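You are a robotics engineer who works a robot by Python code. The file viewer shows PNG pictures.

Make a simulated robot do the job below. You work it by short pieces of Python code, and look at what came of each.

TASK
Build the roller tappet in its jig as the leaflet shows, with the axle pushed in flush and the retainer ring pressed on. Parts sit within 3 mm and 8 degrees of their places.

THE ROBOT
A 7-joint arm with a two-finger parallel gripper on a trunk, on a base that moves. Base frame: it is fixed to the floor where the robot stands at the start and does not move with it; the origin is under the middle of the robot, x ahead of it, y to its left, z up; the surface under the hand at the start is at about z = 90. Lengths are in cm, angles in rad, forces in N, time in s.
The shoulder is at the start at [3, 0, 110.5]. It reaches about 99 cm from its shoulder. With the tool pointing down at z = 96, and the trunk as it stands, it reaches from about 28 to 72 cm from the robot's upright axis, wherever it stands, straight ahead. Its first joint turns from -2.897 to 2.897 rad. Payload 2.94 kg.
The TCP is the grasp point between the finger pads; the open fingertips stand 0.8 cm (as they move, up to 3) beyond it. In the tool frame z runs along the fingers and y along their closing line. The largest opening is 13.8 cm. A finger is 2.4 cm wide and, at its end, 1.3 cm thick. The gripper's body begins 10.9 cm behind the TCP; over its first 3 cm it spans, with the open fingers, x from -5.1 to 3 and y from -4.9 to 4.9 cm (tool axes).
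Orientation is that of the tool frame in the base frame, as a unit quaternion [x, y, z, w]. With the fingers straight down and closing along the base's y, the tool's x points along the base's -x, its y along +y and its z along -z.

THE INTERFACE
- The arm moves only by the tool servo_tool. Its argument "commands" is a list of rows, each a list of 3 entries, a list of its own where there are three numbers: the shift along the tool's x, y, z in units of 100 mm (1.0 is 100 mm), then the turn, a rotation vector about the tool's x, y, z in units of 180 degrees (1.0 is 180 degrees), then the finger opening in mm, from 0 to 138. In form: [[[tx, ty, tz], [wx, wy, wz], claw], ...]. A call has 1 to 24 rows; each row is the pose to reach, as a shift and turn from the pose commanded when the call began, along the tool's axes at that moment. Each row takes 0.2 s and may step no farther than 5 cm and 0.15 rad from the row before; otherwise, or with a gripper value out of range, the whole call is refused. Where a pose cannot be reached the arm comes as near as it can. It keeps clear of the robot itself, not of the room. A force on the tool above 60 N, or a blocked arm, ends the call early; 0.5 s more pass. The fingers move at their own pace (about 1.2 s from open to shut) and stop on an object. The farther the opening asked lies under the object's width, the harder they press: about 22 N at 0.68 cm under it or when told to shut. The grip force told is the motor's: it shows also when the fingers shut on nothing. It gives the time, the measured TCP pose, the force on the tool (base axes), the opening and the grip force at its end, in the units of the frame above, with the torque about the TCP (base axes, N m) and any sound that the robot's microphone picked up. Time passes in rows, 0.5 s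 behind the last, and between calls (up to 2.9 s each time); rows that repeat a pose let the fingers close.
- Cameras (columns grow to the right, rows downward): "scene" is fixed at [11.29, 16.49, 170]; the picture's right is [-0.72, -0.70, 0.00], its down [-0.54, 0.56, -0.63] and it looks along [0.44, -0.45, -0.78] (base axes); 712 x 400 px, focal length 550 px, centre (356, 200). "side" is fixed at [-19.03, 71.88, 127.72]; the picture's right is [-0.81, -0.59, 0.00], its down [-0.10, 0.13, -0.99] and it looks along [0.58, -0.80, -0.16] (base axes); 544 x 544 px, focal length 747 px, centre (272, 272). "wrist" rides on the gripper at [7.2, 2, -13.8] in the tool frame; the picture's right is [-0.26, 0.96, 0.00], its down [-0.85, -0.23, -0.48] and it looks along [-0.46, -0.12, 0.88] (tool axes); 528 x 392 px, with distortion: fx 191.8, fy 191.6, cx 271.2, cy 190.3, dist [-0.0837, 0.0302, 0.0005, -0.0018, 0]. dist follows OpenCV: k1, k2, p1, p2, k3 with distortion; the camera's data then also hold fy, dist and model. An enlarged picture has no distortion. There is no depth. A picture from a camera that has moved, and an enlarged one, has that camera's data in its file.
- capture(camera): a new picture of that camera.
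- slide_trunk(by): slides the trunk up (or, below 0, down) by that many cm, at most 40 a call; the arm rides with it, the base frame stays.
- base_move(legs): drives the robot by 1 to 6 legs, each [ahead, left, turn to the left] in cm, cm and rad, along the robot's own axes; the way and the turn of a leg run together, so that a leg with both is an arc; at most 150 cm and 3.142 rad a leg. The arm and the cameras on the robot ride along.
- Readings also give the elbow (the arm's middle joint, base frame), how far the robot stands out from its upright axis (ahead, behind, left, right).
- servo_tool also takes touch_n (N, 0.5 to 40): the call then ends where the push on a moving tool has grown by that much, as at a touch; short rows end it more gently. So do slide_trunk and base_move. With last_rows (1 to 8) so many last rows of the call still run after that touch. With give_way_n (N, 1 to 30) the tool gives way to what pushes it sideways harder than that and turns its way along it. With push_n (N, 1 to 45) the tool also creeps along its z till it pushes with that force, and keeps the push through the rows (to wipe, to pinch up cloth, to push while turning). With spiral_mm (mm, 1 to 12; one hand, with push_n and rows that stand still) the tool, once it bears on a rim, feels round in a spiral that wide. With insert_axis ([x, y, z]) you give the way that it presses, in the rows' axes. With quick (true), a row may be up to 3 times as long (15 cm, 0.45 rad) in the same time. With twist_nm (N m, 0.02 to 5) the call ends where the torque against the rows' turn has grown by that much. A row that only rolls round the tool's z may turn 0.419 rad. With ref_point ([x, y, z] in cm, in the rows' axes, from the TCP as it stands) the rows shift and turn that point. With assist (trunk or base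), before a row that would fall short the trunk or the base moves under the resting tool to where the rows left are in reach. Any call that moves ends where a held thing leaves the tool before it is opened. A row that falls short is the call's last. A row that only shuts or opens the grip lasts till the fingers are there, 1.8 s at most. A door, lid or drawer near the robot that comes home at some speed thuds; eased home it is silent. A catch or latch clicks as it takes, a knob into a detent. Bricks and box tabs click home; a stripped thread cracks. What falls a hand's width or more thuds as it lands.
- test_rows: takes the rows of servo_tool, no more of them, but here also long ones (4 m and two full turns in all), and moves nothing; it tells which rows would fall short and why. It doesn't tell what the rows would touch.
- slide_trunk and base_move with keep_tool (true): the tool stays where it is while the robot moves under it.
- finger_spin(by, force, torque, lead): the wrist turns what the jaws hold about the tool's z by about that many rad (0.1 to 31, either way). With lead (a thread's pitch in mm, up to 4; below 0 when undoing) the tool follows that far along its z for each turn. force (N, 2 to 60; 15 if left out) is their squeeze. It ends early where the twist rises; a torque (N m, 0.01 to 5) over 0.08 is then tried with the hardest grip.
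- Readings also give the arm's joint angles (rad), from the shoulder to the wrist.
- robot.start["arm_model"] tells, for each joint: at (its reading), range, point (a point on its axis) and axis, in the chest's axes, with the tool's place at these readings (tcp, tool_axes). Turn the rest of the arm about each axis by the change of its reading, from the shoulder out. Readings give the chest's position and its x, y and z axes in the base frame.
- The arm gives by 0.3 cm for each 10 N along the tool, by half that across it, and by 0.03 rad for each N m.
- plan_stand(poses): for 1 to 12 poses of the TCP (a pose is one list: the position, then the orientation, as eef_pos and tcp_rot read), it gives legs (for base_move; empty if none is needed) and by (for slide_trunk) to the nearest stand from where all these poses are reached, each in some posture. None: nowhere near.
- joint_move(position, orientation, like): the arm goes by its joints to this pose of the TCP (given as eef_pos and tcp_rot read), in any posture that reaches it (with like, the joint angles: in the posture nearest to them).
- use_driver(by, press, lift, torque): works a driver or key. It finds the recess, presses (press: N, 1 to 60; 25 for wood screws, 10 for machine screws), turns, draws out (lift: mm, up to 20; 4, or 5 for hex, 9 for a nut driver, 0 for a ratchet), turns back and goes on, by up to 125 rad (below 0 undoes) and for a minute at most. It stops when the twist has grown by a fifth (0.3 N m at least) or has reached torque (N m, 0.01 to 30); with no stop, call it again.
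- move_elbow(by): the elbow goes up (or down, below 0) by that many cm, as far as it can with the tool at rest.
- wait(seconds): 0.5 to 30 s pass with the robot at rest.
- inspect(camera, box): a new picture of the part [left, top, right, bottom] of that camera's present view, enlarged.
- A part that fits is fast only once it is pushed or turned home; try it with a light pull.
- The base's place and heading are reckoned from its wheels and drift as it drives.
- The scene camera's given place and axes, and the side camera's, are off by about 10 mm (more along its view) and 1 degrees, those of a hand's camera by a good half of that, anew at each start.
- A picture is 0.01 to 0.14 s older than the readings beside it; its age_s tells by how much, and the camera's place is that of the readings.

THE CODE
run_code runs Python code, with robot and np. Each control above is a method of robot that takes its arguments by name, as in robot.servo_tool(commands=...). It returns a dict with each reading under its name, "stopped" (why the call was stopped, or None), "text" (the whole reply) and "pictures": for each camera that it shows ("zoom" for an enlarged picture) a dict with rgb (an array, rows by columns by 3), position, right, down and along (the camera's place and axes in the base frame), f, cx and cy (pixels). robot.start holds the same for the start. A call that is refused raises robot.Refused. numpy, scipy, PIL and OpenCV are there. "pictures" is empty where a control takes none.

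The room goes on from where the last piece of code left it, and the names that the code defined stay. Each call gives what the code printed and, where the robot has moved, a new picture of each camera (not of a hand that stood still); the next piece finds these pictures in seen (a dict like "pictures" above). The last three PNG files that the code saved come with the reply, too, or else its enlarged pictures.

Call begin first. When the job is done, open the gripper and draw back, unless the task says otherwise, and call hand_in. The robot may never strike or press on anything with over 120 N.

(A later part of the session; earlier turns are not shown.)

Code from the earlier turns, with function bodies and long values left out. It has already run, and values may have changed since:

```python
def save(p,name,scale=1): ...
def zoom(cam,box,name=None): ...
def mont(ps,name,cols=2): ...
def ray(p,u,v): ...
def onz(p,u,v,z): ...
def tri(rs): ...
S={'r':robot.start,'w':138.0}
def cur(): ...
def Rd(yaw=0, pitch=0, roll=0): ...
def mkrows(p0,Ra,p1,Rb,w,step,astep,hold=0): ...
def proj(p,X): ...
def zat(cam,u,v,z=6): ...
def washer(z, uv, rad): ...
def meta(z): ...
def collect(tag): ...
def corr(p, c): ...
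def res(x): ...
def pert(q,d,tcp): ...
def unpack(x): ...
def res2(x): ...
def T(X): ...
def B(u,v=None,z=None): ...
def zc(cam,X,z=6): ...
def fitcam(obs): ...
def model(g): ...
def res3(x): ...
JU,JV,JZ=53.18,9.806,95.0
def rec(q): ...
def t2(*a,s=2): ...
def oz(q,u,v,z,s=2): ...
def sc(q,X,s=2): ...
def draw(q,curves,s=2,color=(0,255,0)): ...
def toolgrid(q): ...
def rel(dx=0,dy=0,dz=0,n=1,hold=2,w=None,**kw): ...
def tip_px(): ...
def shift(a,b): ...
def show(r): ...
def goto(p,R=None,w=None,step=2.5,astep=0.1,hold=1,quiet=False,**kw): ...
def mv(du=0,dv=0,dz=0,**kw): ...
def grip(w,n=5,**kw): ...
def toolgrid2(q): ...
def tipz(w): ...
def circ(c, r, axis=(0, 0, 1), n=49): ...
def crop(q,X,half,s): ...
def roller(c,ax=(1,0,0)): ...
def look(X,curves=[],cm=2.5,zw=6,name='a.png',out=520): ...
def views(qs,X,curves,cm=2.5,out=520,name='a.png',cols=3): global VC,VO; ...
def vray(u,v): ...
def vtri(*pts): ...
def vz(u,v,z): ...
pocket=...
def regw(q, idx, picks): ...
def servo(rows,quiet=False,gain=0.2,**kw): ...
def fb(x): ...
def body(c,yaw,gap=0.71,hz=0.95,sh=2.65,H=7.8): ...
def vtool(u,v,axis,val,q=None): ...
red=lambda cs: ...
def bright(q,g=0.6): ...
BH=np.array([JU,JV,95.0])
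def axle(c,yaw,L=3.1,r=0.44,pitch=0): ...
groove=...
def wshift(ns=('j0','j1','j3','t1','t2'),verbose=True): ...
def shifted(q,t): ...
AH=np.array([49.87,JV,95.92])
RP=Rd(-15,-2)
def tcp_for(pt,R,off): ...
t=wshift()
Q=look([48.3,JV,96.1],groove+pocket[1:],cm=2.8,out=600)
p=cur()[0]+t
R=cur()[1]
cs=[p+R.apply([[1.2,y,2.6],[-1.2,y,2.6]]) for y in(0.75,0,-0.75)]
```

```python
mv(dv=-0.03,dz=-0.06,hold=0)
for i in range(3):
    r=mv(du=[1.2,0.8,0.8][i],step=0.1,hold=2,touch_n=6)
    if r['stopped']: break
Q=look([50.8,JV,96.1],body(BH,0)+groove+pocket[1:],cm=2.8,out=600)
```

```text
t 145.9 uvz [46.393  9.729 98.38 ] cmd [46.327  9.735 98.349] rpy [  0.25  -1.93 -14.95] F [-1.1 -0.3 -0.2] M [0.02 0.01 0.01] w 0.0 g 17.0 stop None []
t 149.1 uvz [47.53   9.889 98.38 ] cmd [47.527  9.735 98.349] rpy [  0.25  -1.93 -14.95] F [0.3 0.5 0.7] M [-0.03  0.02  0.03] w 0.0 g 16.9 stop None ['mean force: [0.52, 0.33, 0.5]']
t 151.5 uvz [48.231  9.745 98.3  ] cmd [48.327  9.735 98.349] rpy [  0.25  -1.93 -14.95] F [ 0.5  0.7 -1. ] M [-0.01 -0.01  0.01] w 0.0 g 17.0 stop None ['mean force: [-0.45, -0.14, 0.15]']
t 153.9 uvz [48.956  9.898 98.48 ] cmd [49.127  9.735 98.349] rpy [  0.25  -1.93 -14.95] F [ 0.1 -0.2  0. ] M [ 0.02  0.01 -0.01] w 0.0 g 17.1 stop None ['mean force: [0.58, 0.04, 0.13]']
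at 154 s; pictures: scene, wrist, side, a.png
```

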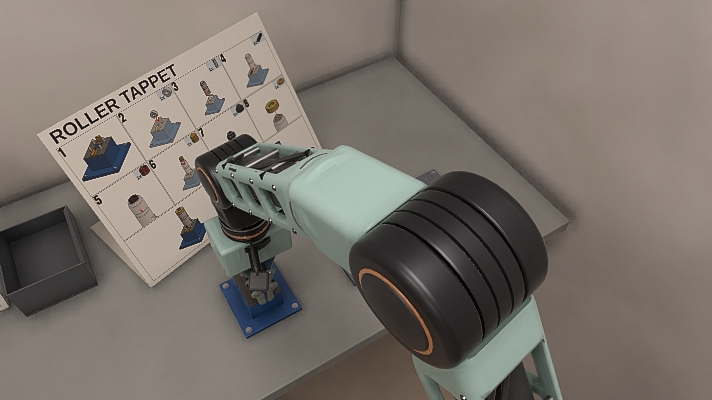

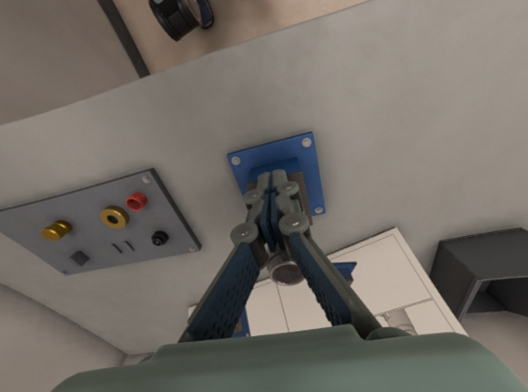

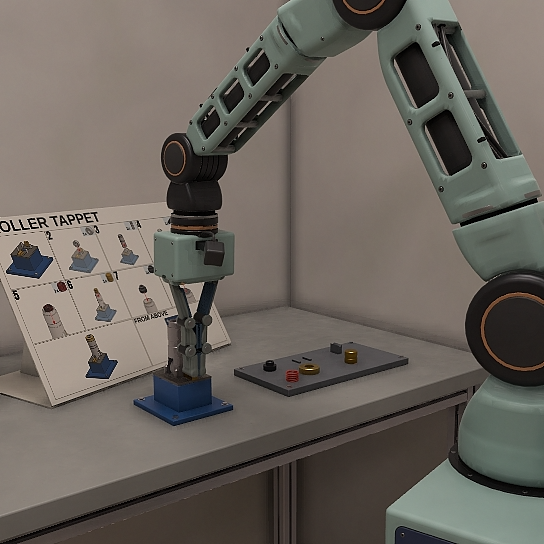

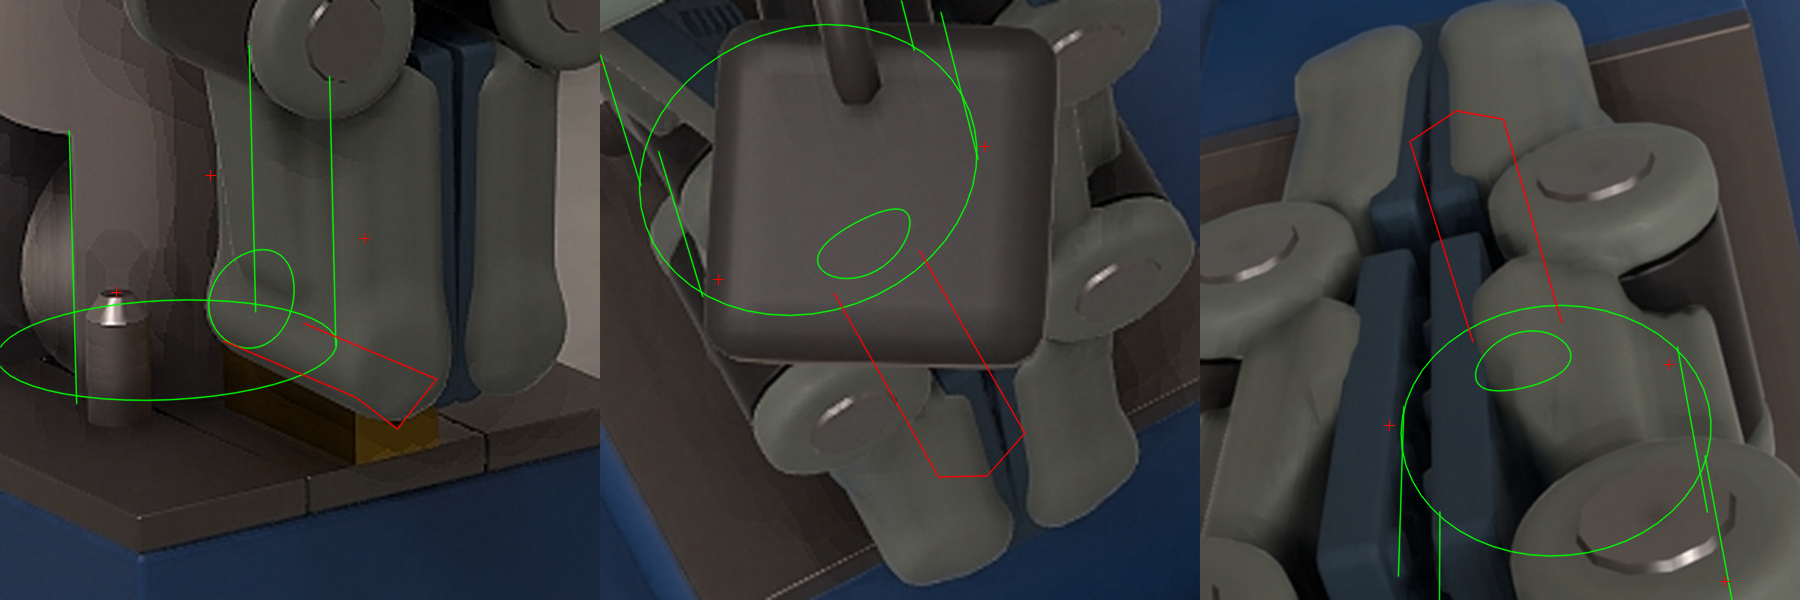

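```python
r=mv(du=1.5,step=0.075,hold=2,touch_n=6)
t=wshift()
Q=look([51.8,JV,96.4],body(BH,0)+groove+pocket[1:],cm=2.8,out=600)
```

```text
t 158.5 uvz [50.138  9.852 98.48 ] cmd [50.627  9.735 98.349] rpy [ -0.    -1.73 -14.95] F [-5.6 -1.1  0.6] M [-0.04  0.14  0.  ] w 0.0 g 15.8 stop None ['mean force: [-5.84, 0.9, 0.85]']
wrist shift [ 0.05   0.043 -0.058] ['j0', 'j1', 't1', 't2'] [-0.6  0.4  0.2 -0.3 -0.2  0.3  0.9 -0.4] true tcp [50.189  9.896 98.422]
at 159 s; pictures: scene, wrist, side, a.png
```

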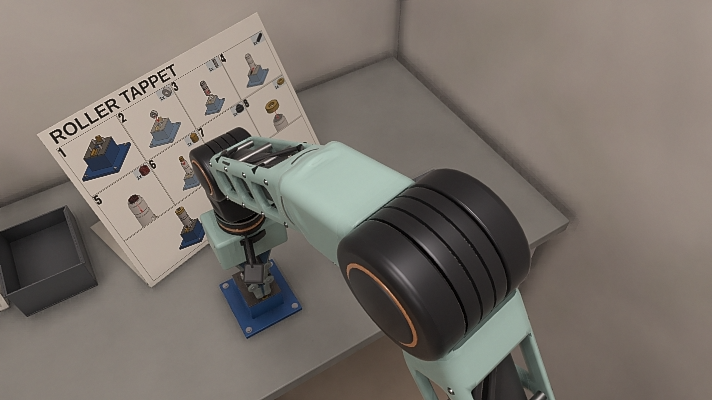

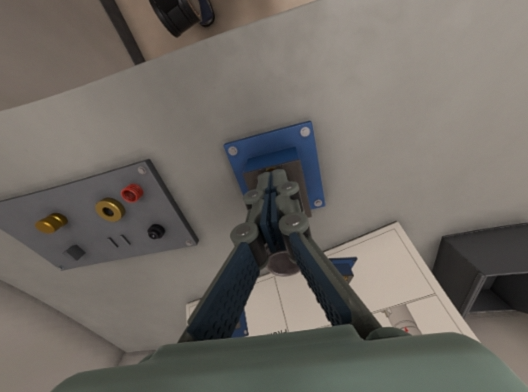

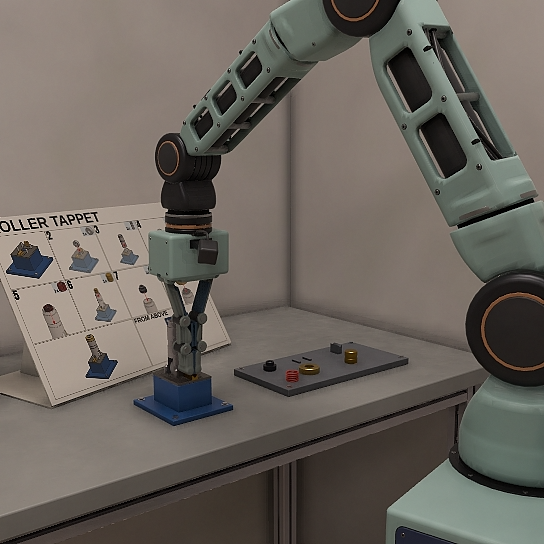

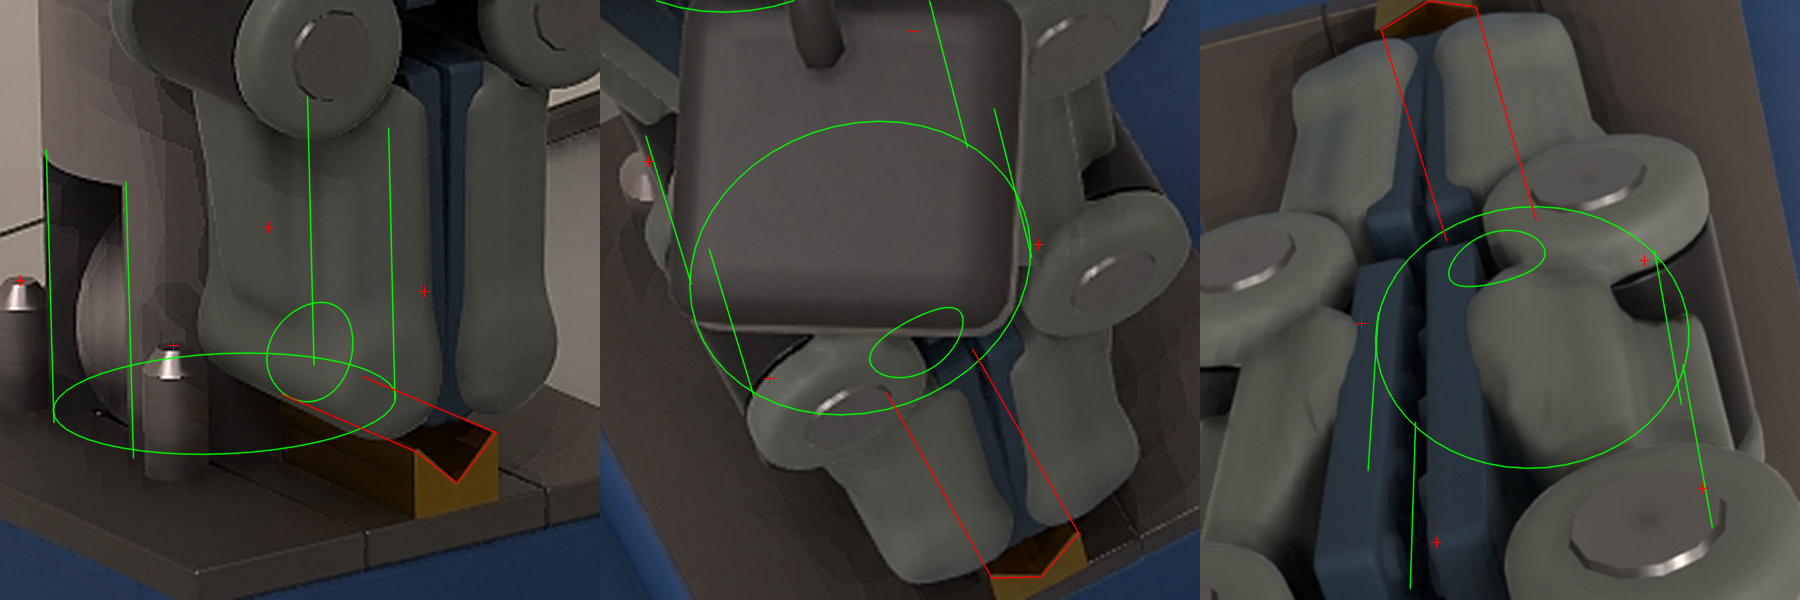

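```python
mv(du=-2.0,dz=0.1,step=0.5); mv(du=-3,dz=4,dv=-3,step=1.2,hold=2,w=50)
AH=np.array([JU,JV,95.93])
Q=look([51.9,JV,96.0],axle(AH,0,L=3.2),cm=1.8,out=600,name='b.png')
views([bright(q) for q in Q],np.array([51.9,JV,96.0]),[],cm=1.8,out=600)
```

```text
t 160.1 uvz [48.583  9.86  98.43 ] cmd [48.627  9.735 98.449] rpy [ -0.07  -2.09 -14.83] F [-0.2 -0.6  0.7] M [-0.01  0.01  0.03] w 0.0 g 17.0 stop None []
t 161.6 uvz [ 45.577   6.86  102.43 ] cmd [ 45.627   6.735 102.449] rpy [  0.17  -2.17 -14.84] F [-0.1 -0.1 -0.1] M [-0.01 -0.   -0.02] w 4.95 g 0.1 stop None ['mean force: [-0.77, -0.17, 0.46]']
at 162 s; pictures: scene, wrist, side, b.png, a.png
```

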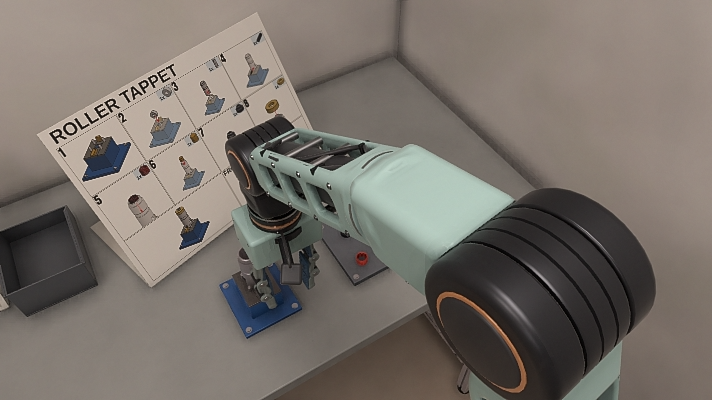

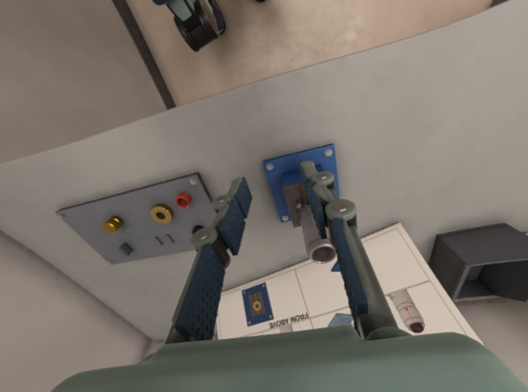

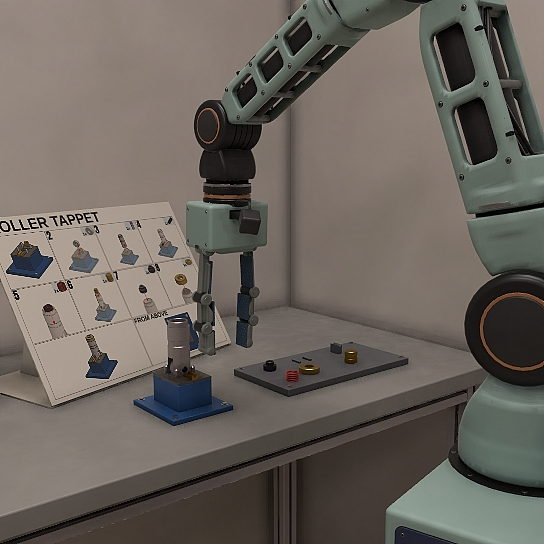

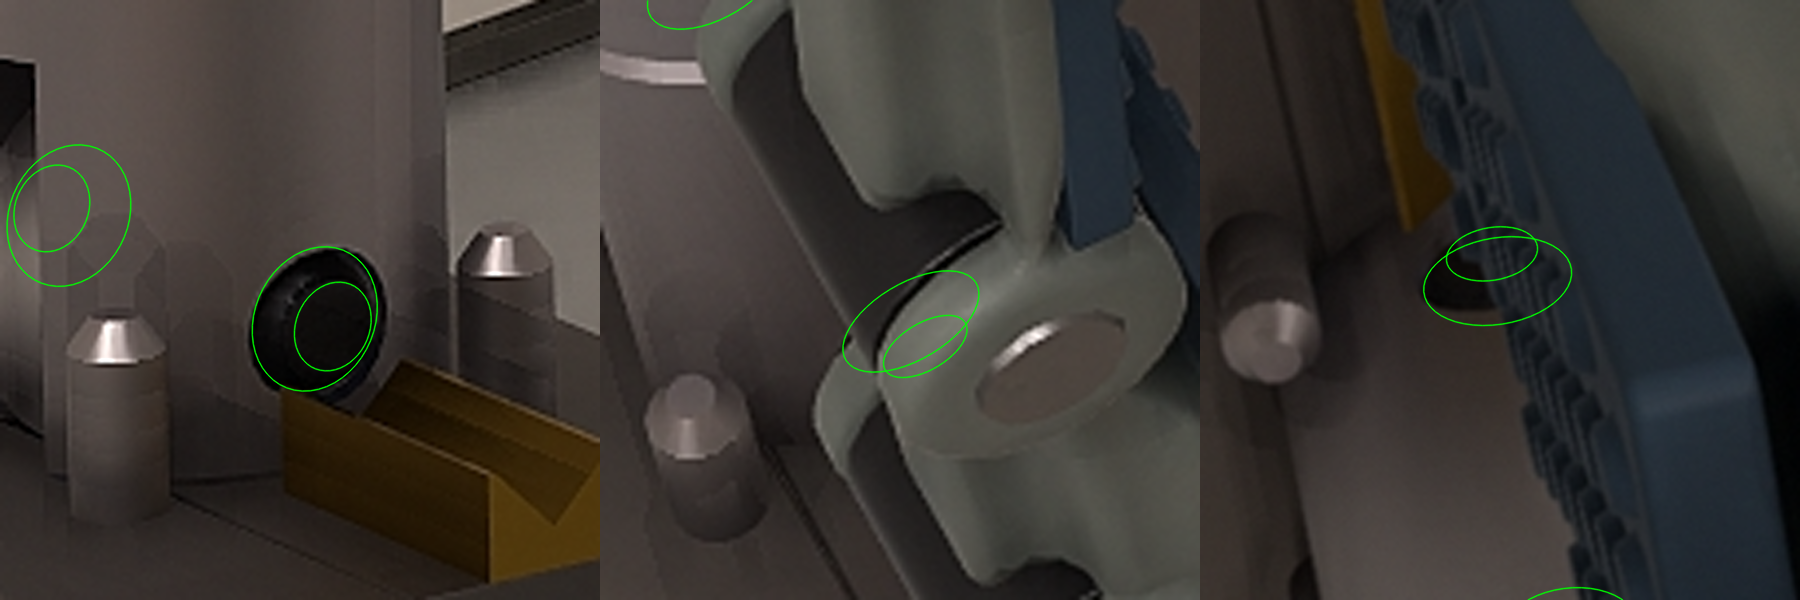

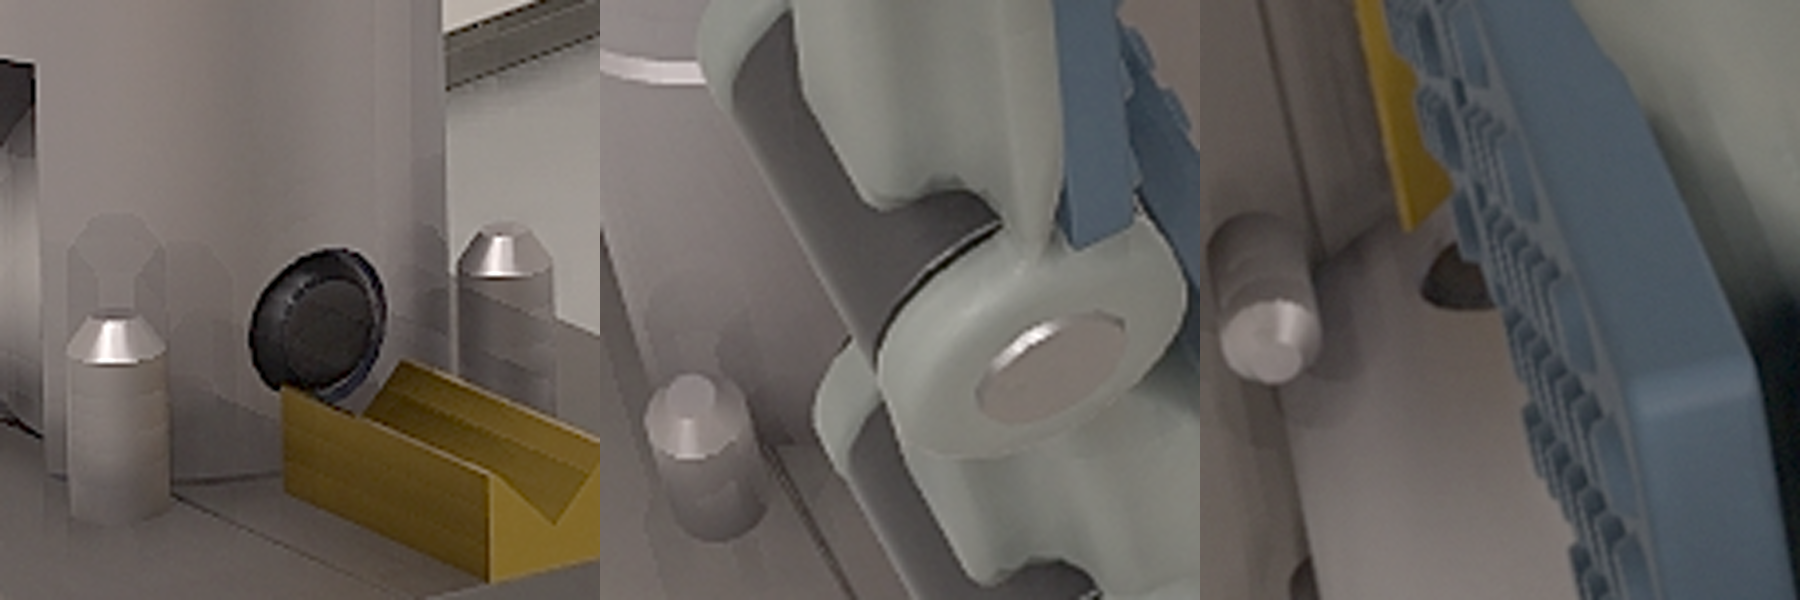

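```python
goto(B(46,0,105),Rd(20),w=90,hold=0)
goto(B(51,-1,101),Rd(75,-15),w=120,hold=3)
t=wshift()
Q=[zc('side',B(52,JV,96)),zc('scene',B(52,JV,96)),shifted(zc('wrist',B(53.2,JV,96)),t)]
views([bright(q) for q in Q],np.array([52.8,JV,96.0]),[],cm=2.6,out=700)
```

```text
t 163.5 uvz [ 45.987   0.116 105.1  ] cmd [ 45.997   0.023 105.02 ] rpy [ 0.11 -0.02 20.04] F [-0.   0.1 -0.8] M [-0.02 -0.04  0.03] w 8.96 g 0.1 stop None []
t 166.1 uvz [ 50.843  -0.891 101.08 ] cmd [ 50.969  -0.978 101.016] rpy [ -0.   -14.91  75.01] F [ 1.1  0.6 -0.9] M [-0.   -0.03 -0.01] w 11.97 g 0.1 stop None ['mean force: [0.23, -0.11, 0.0]']
wrist shift [0.063 0.062 0.037] ['j0', 'j1', 'j3', 't1', 't2'] [-0.1  0.5 -0.7  0.3 -0.2 -0.4  0.7  0.6 -0.  -0.9] true tcp [ 50.906  -0.83  101.117]
at 166 s; pictures: scene, wrist, side
```

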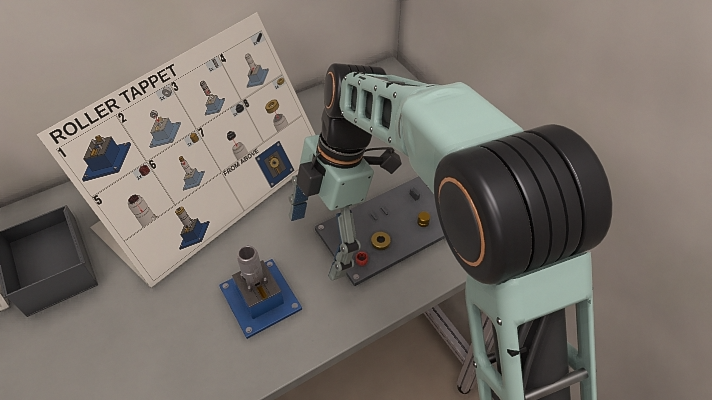

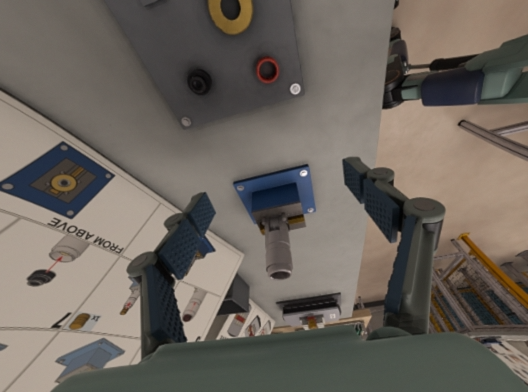

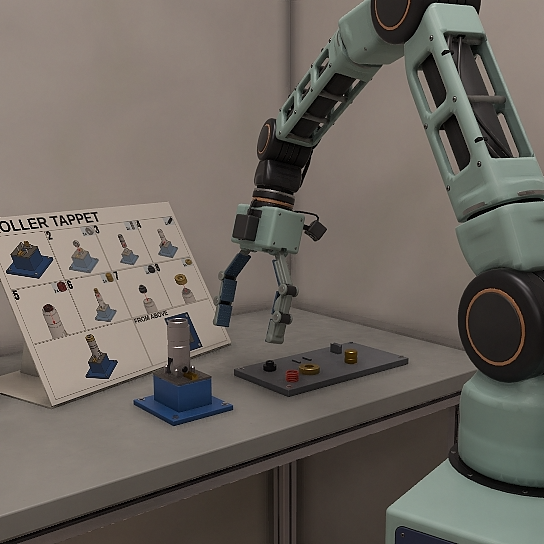

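```python
views([bright(q) for q in Q],np.array([52.8,JV,96.0]),[],cm=2.6,out=600)
```

```text
at 166 s; pictures: a.png
```

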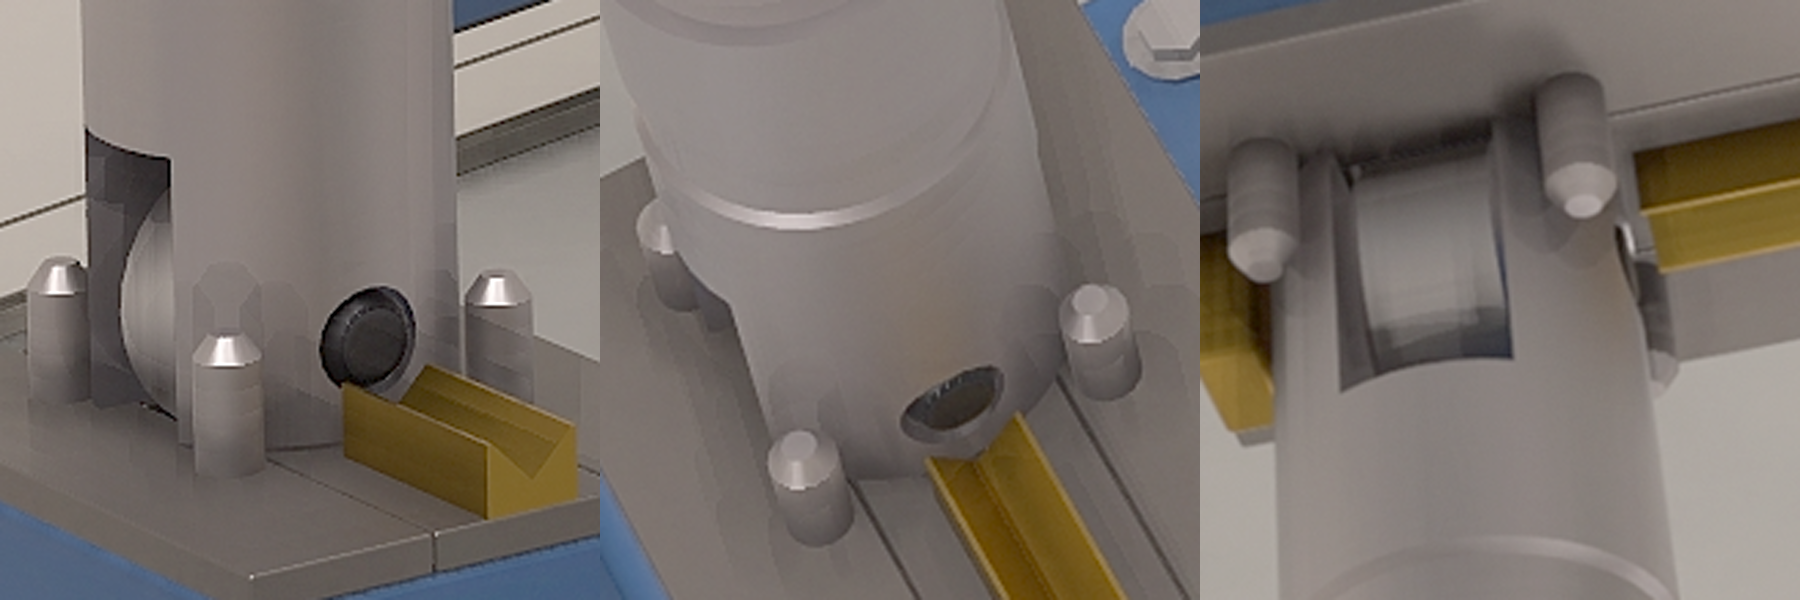

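```python
print('axle rear face',vtri((375,340),(961,405)),'body face u',JU-1.6)
SP=np.array([49.351,-8.125,91.23])
goto(B(50,-4,104),Rd(60),w=40,hold=0)
goto(B(SP[0],SP[1],99.5),Rd(30),w=30,hold=3)
def cyl(c,r,h0,h1): c=np.array(c,float); return [circ(c+[0,0,h0],r),circ(c+[0,0,h1],r)]
t=wshift(('t0','t1','t2','j0','j3'))
Q=look(SP+[0,0,0.7],[],cm=2,out=600); Q[2]=shifted(Q[2],t)
views(Q,SP+[0,0,0.7],cyl(SP,0.99,0.1,1.33),cm=1.8,out=600)
```

```text
axle rear face (array([51.649,  9.79 , 95.919]), array([0.005, 0.005])) body face u 51.58
t 167.4 uvz [ 50.039  -4.109 104.06 ] cmd [ 50.008  -4.022 104.012] rpy [ 0.01  0.26 59.75] F [-0.3  1.3 -0.1] M [-0.01  0.02  0.02] w 3.99 g 0.0 stop None []
t 169.3 uvz [49.366 -8.089 99.46 ] cmd [49.354 -8.118 99.492] rpy [ 0.17  0.19 29.8 ] F [ 0.2  0.6 -0.2] M [0.   0.02 0.  ] w 2.96 g 0.0 stop None ['mean force: [0.28, -0.23, 0.03]']
wrist shift [-0.027  0.109 -0.068] ['t1', 'j0'] [ 0.2  0.3 -0.1 -0.4] true tcp [49.338 -7.979 99.392]
at 169 s; pictures: scene, wrist, side, a.png
```

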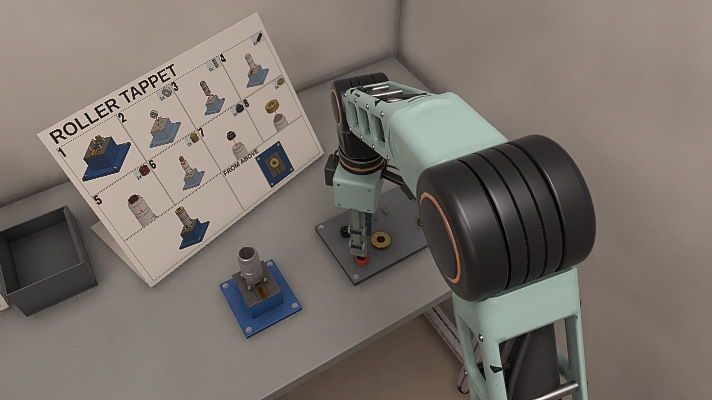

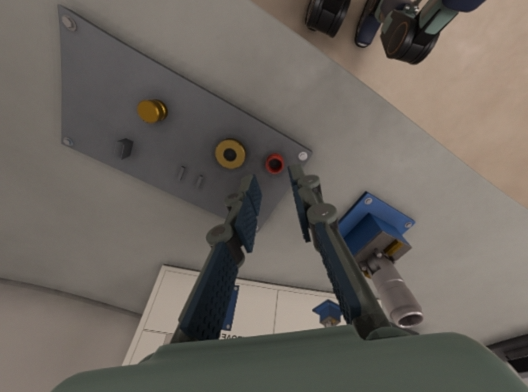

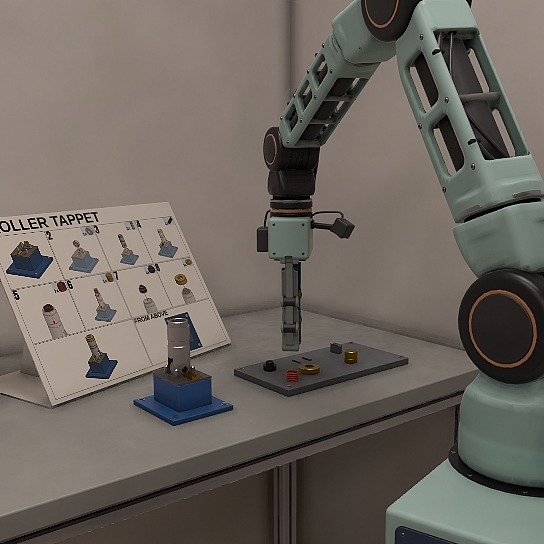

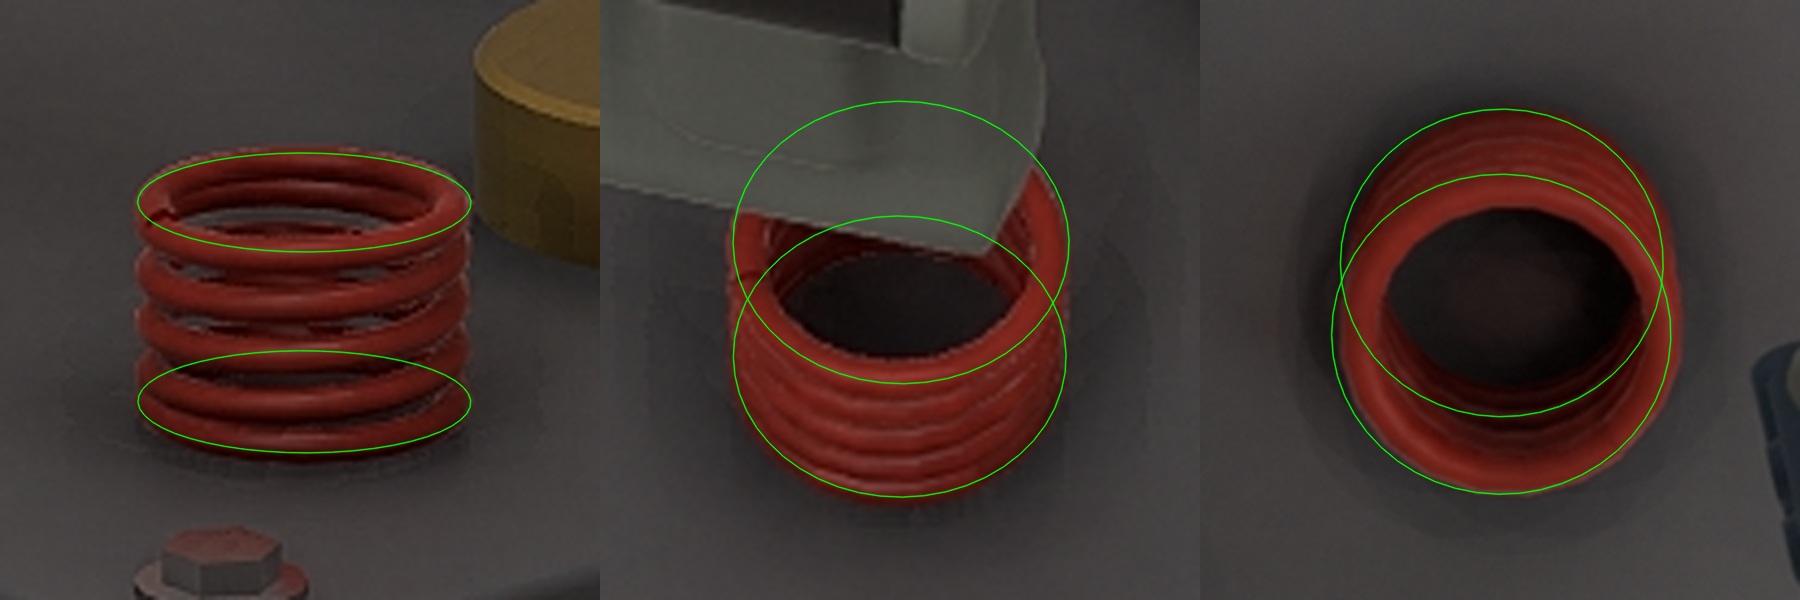

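```python
def intool(X,q=None,t=None):
    p,R=cur(); p=p+(0 if t is None else t); return R.inv().apply(B(X)-p)
def tool_pt(u,v,z):
    # pixel of last montage (wrist panel) on base height z -> tool frame (independent of pose noise, nearly)
    X=vz(u,v,z); return X
goto(B(SP[0]+0.02,SP[1]-0.08,96.3),w=28,step=1,hold=1,gain=0)
goto(B(SP[0]+0.02,SP[1]-0.08,94.85),step=0.4,hold=2,touch_n=3,gain=0)
t=wshift(('t0','t1','t2','j0','j3'))
print('spring in tool',intool(SP+[0,0,1.1],t=t))
Q=look(SP+[0,0,0.7],[],cm=2,out=600); Q[2]=shifted(Q[2],t)
views(Q,SP+[0,0,0.7],cyl(SP,0.99,0.1,1.33),cm=2.4,out=600)
```

```text
t 170.5 uvz [49.395 -8.081 96.25 ] cmd [49.371 -8.205 96.3  ] rpy [ 0.17  0.19 29.8 ] F [-0.1  0.2 -0.2] M [ 0.04  0.01 -0.03] w 2.76 g 0.1 stop None []
t 171.9 uvz [49.372 -8.191 94.77 ] cmd [49.371 -8.205 94.85 ] rpy [ 0.06  0.22 29.8 ] F [0.4 0.  0.2] M [-0.   -0.03 -0.01] w 2.76 g 0.1 stop None ['mean force: [0.1, -0.63, 0.08]']
wrist shift [ 0.032 -0.036 -0.095] ['t1', 'j0'] [-0.2  0.5  0.3 -0.7] true tcp [49.405 -8.227 94.675]
spring in tool [-0.043  0.108  2.345]
at 172 s; pictures: scene, wrist, side, a.png
```

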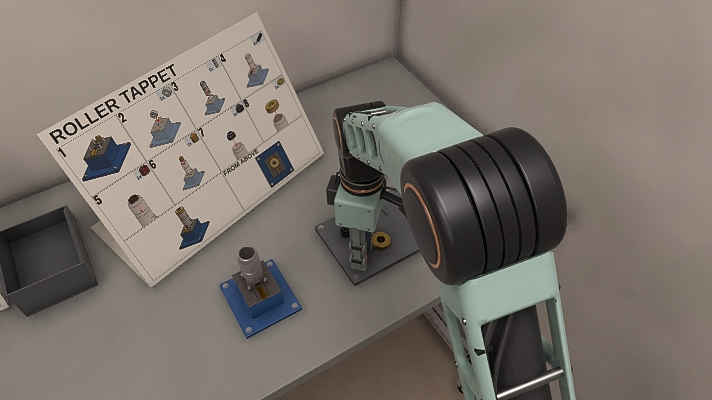

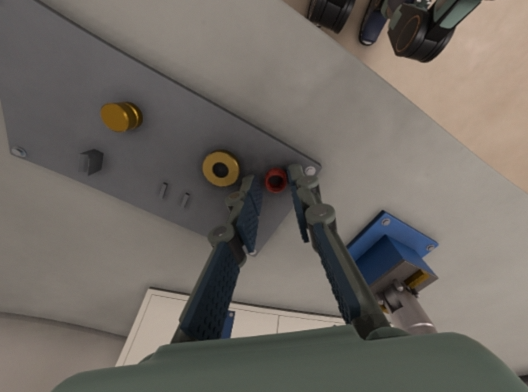

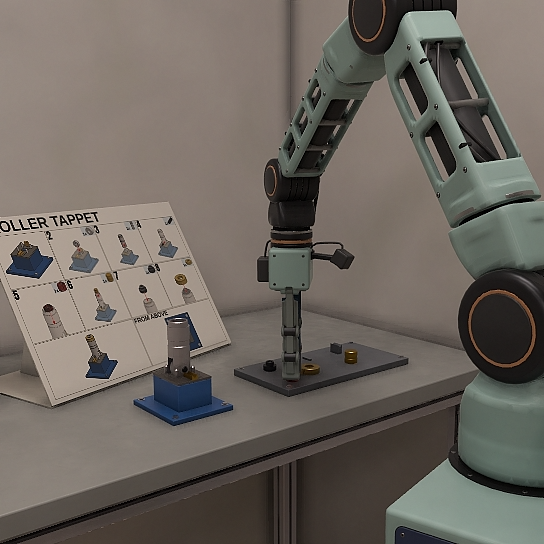

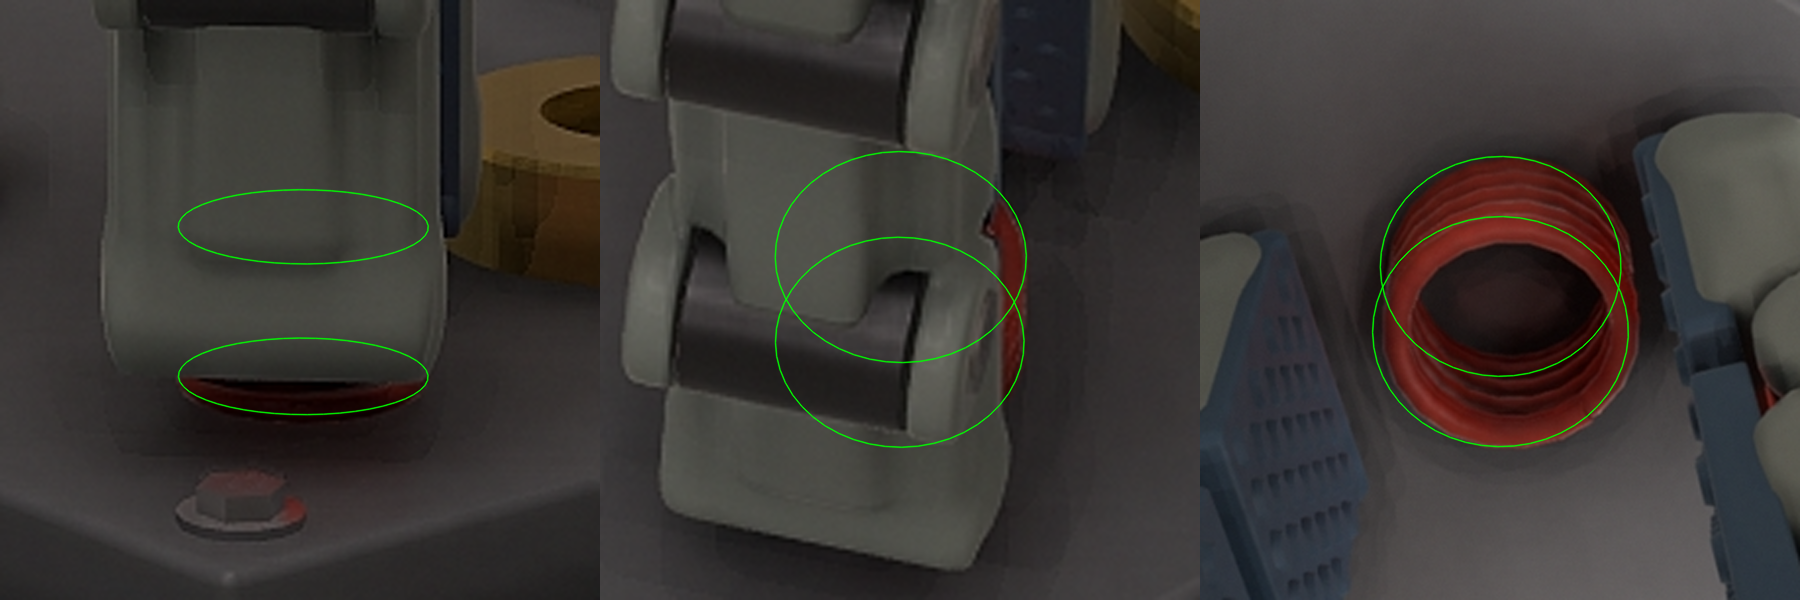

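```python
def vtool(u,v,axis,val,t=0):
    o,d=vray(u,v); p,R=cur(); o=R.inv().apply(o-p-t); d=R.inv().apply(d); return o+d*(val-o[axis])/d[axis]
a=vtool(1283,238,0,1.2,t); b=vtool(1635,158,0,1.2,t); c=vtool(1512,331,2,94.675-92.56,t); print(a,b,c)
dy=c[1]-(a[1]+b[1])/2; print(dy)
goto(S['cp']+S['cR'].apply([c[0],dy,-0.1]),gain=0)
servo([[[0,0,0],[0,0,0],w] for w in (24,21,18,16,15,15,15)])
mv(dz=1.5,step=0.5); mv(dz=4.5,step=1.5,hold=2)
SH=SP+[0,0,6]
Q=look(SH+[0,0,0.7],cyl(SH,0.99,0.1,1.33),cm=2.4,out=600)
```

```text
[ 1.2   -1.263  2.025] [1.2   1.451 1.918] [-0.034  0.203  2.115]
0.10898060131161524
t 172.7 uvz [49.368 -8.057 95.   ] cmd [49.318 -8.104 94.95 ] rpy [ 0.06  0.22 29.8 ] F [ 0.6 -0.5  0.8] M [0. 0. 0.] w 2.76 g 0.0 stop None []
t 174.5 uvz [49.368 -8.057 94.99 ] cmd [49.318 -8.104 94.95 ] rpy [ 0.06  0.22 29.8 ] F [0.  0.7 0.6] M [-0.01 -0.    0.  ] w 2.02 g 11.9 stop None ['mean force: [-0.14, 0.26, -0.04]']
t 175.5 uvz [49.442 -7.986 96.44 ] cmd [49.318 -8.104 96.45 ] rpy [ 0.06  0.22 29.8 ] F [-0.1  0.7  0.7] M [-0.02 -0.01  0.01] w 2.02 g 11.6 stop None []
t 176.5 uvz [ 49.257  -8.108 101.03 ] cmd [ 49.318  -8.104 100.95 ] rpy [ 0.06  0.22 29.8 ] F [-0.3  0.2  0. ] M [ 0.01  0.   -0.02] w 2.02 g 11.9 stop None ['mean force: [0.26, 0.16, 0.54]']
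at 177 s; pictures: scene, wrist, side, a.png
```

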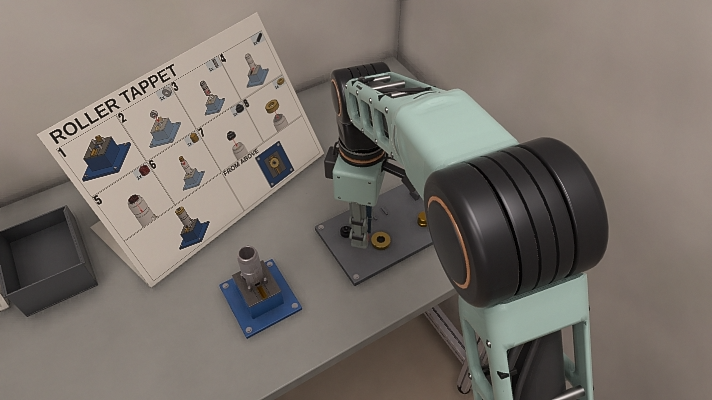

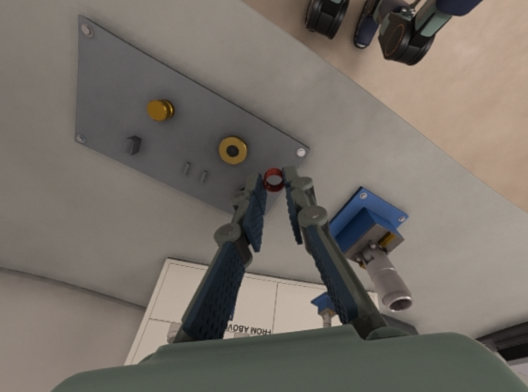

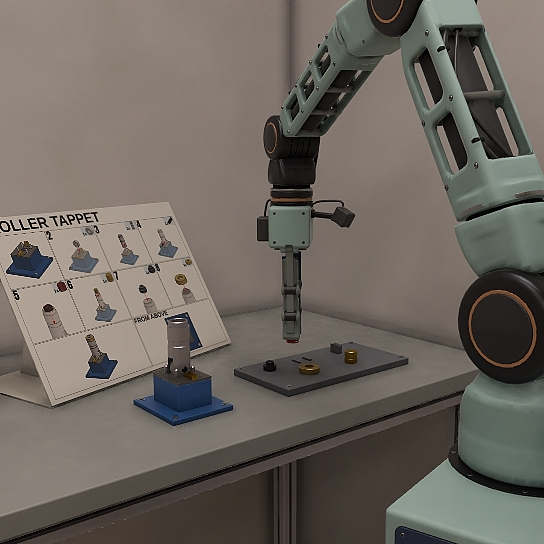

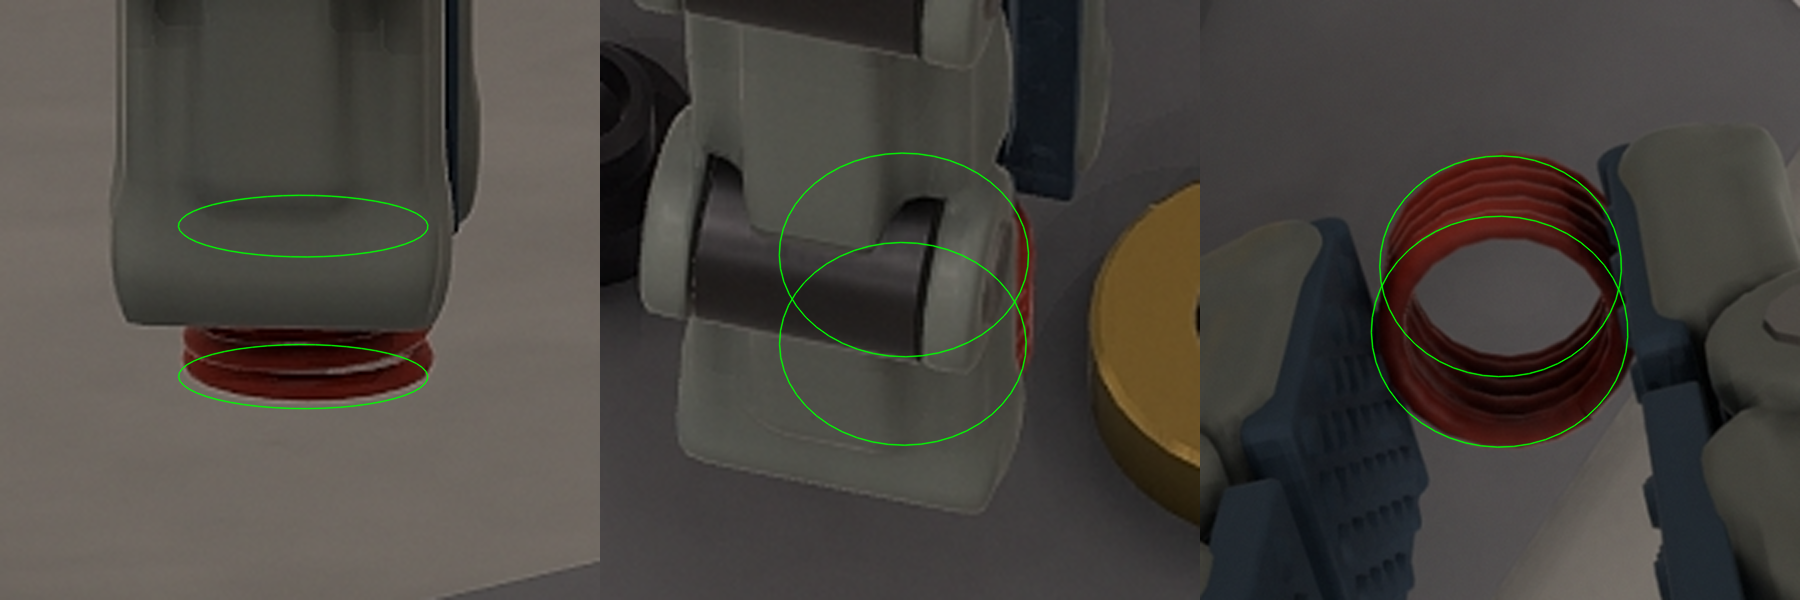

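```python
BT=np.array([JU,JV,102.79])
goto(B(SP[0]+1,SP[1]+3,109),hold=0)
goto(B(JU,JV,108.5),hold=1)
goto(B(JU-0.03,JV,107.0),step=0.5,hold=3,touch_n=3)
t=wshift(('t1','t2','j0','j1','j3'))
def pads(q,w,t=0):
    p,R=q['tcp']; z=tipz(w*10)
    return [(p+t+R.apply([[1.2,s*w/2,0],[1.2,s*w/2,z],[-1.2,s*w/2,z],[-1.2,s*w/2,0]]),(0,200,255)) for s in(-1,1)]
Q=look(BT+[0,0,0.5],[],cm=2,out=600); Q[2]=shifted(Q[2],t)
SH=np.array([JU,JV,107-3.6])
bore=[(circ(BT,1.2),(255,0,0)),(circ(BT,1.35),(255,0,0))]
views(Q,BT+[0,0,0.7],cyl(SH,0.99,0.1,1.33)+bore+pads(Q[2],2.02,t),cm=2.4,out=600)
```

```text
t 177.8 uvz [ 50.38  -4.96 109.14] cmd [ 50.357  -5.092 109.028] rpy [ 0.06  0.22 29.8 ] F [-0.  -0.2 -0.5] M [-0.01  0.01 -0.04] w 2.02 g 12.2 stop None []
t 179.8 uvz [ 53.1     9.694 108.38 ] cmd [ 53.164   9.784 108.476] rpy [ 0.3  -0.2  29.91] F [-0.2 -0.7  0.3] M [-0.01 -0.   -0.04] w 2.02 g 12.2 stop None []
t 181.1 uvz [ 53.061   9.88  107.1  ] cmd [ 53.132   9.821 107.02 ] rpy [ 0.3  -0.2  29.91] F [ 0.3 -0.2  0.5] M [0.01 0.01 0.02] w 2.02 g 12.7 stop None ['mean force: [-0.38, 0.09, -0.12]']
wrist shift [0.08  0.085 0.008] ['t1', 't2', 'j0', 'j1', 'j3'] [-0.4  0.3  0.5  0.5 -0.3 -0.5  0.4 -0.3 -0.1  0.1] true tcp [ 53.141   9.965 107.108]
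at 181 s; pictures: scene, wrist, side, a.png
```

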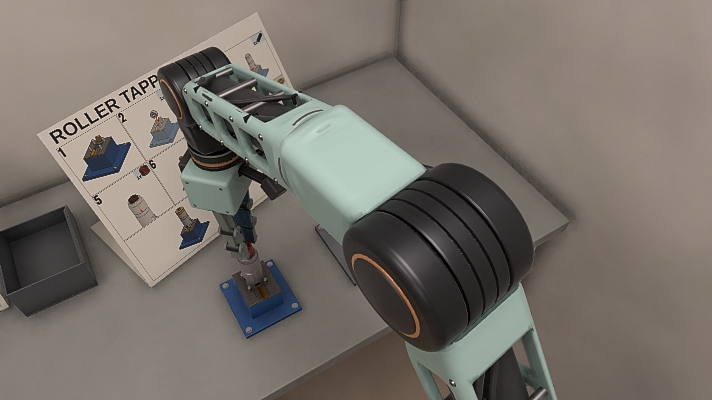

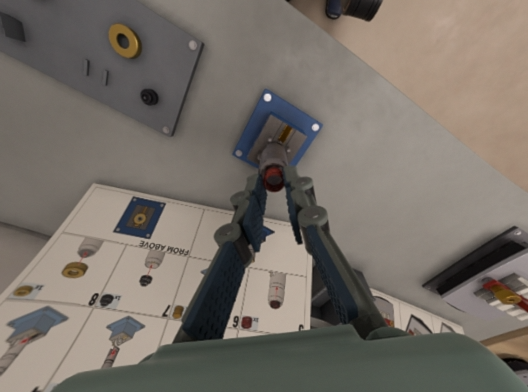

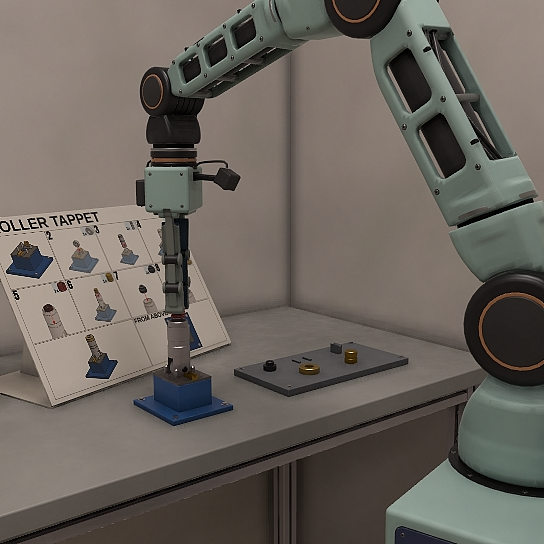

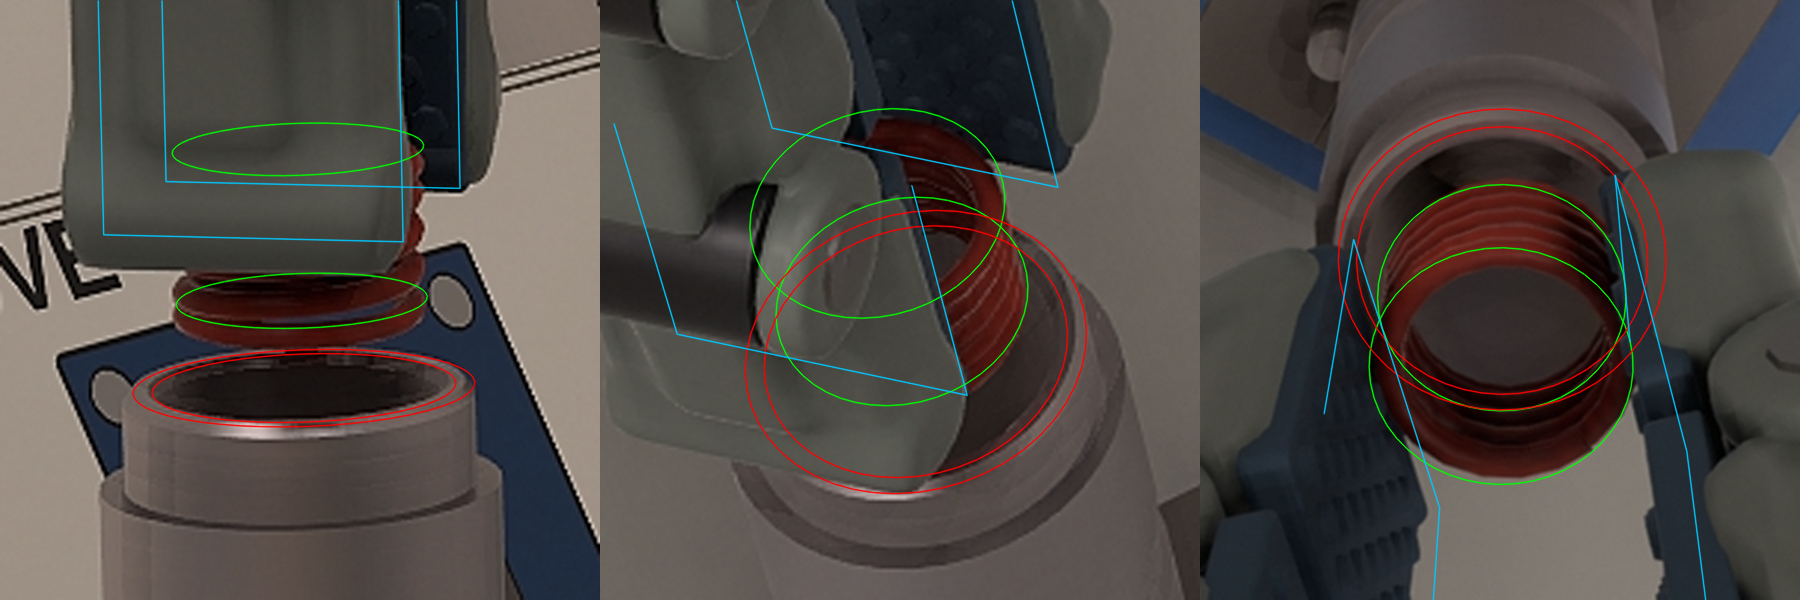

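```python
r=mv(dz=-1.25,step=0.1,hold=2,touch_n=2.5)
Q=look(BT+[0,0,0.3],bore,cm=2.4,out=600)
```

```text
t 184.3 uvz [ 53.088   9.856 105.79 ] cmd [ 53.132   9.821 105.77 ] rpy [ 0.3  -0.2  29.91] F [ 0.6  0.8 -0.5] M [ 0.02 -0.01  0.  ] w 2.02 g 12.4 stop None ['mean force: [0.37, -0.26, -0.59]']
at 184 s; pictures: scene, wrist, side, a.png
```

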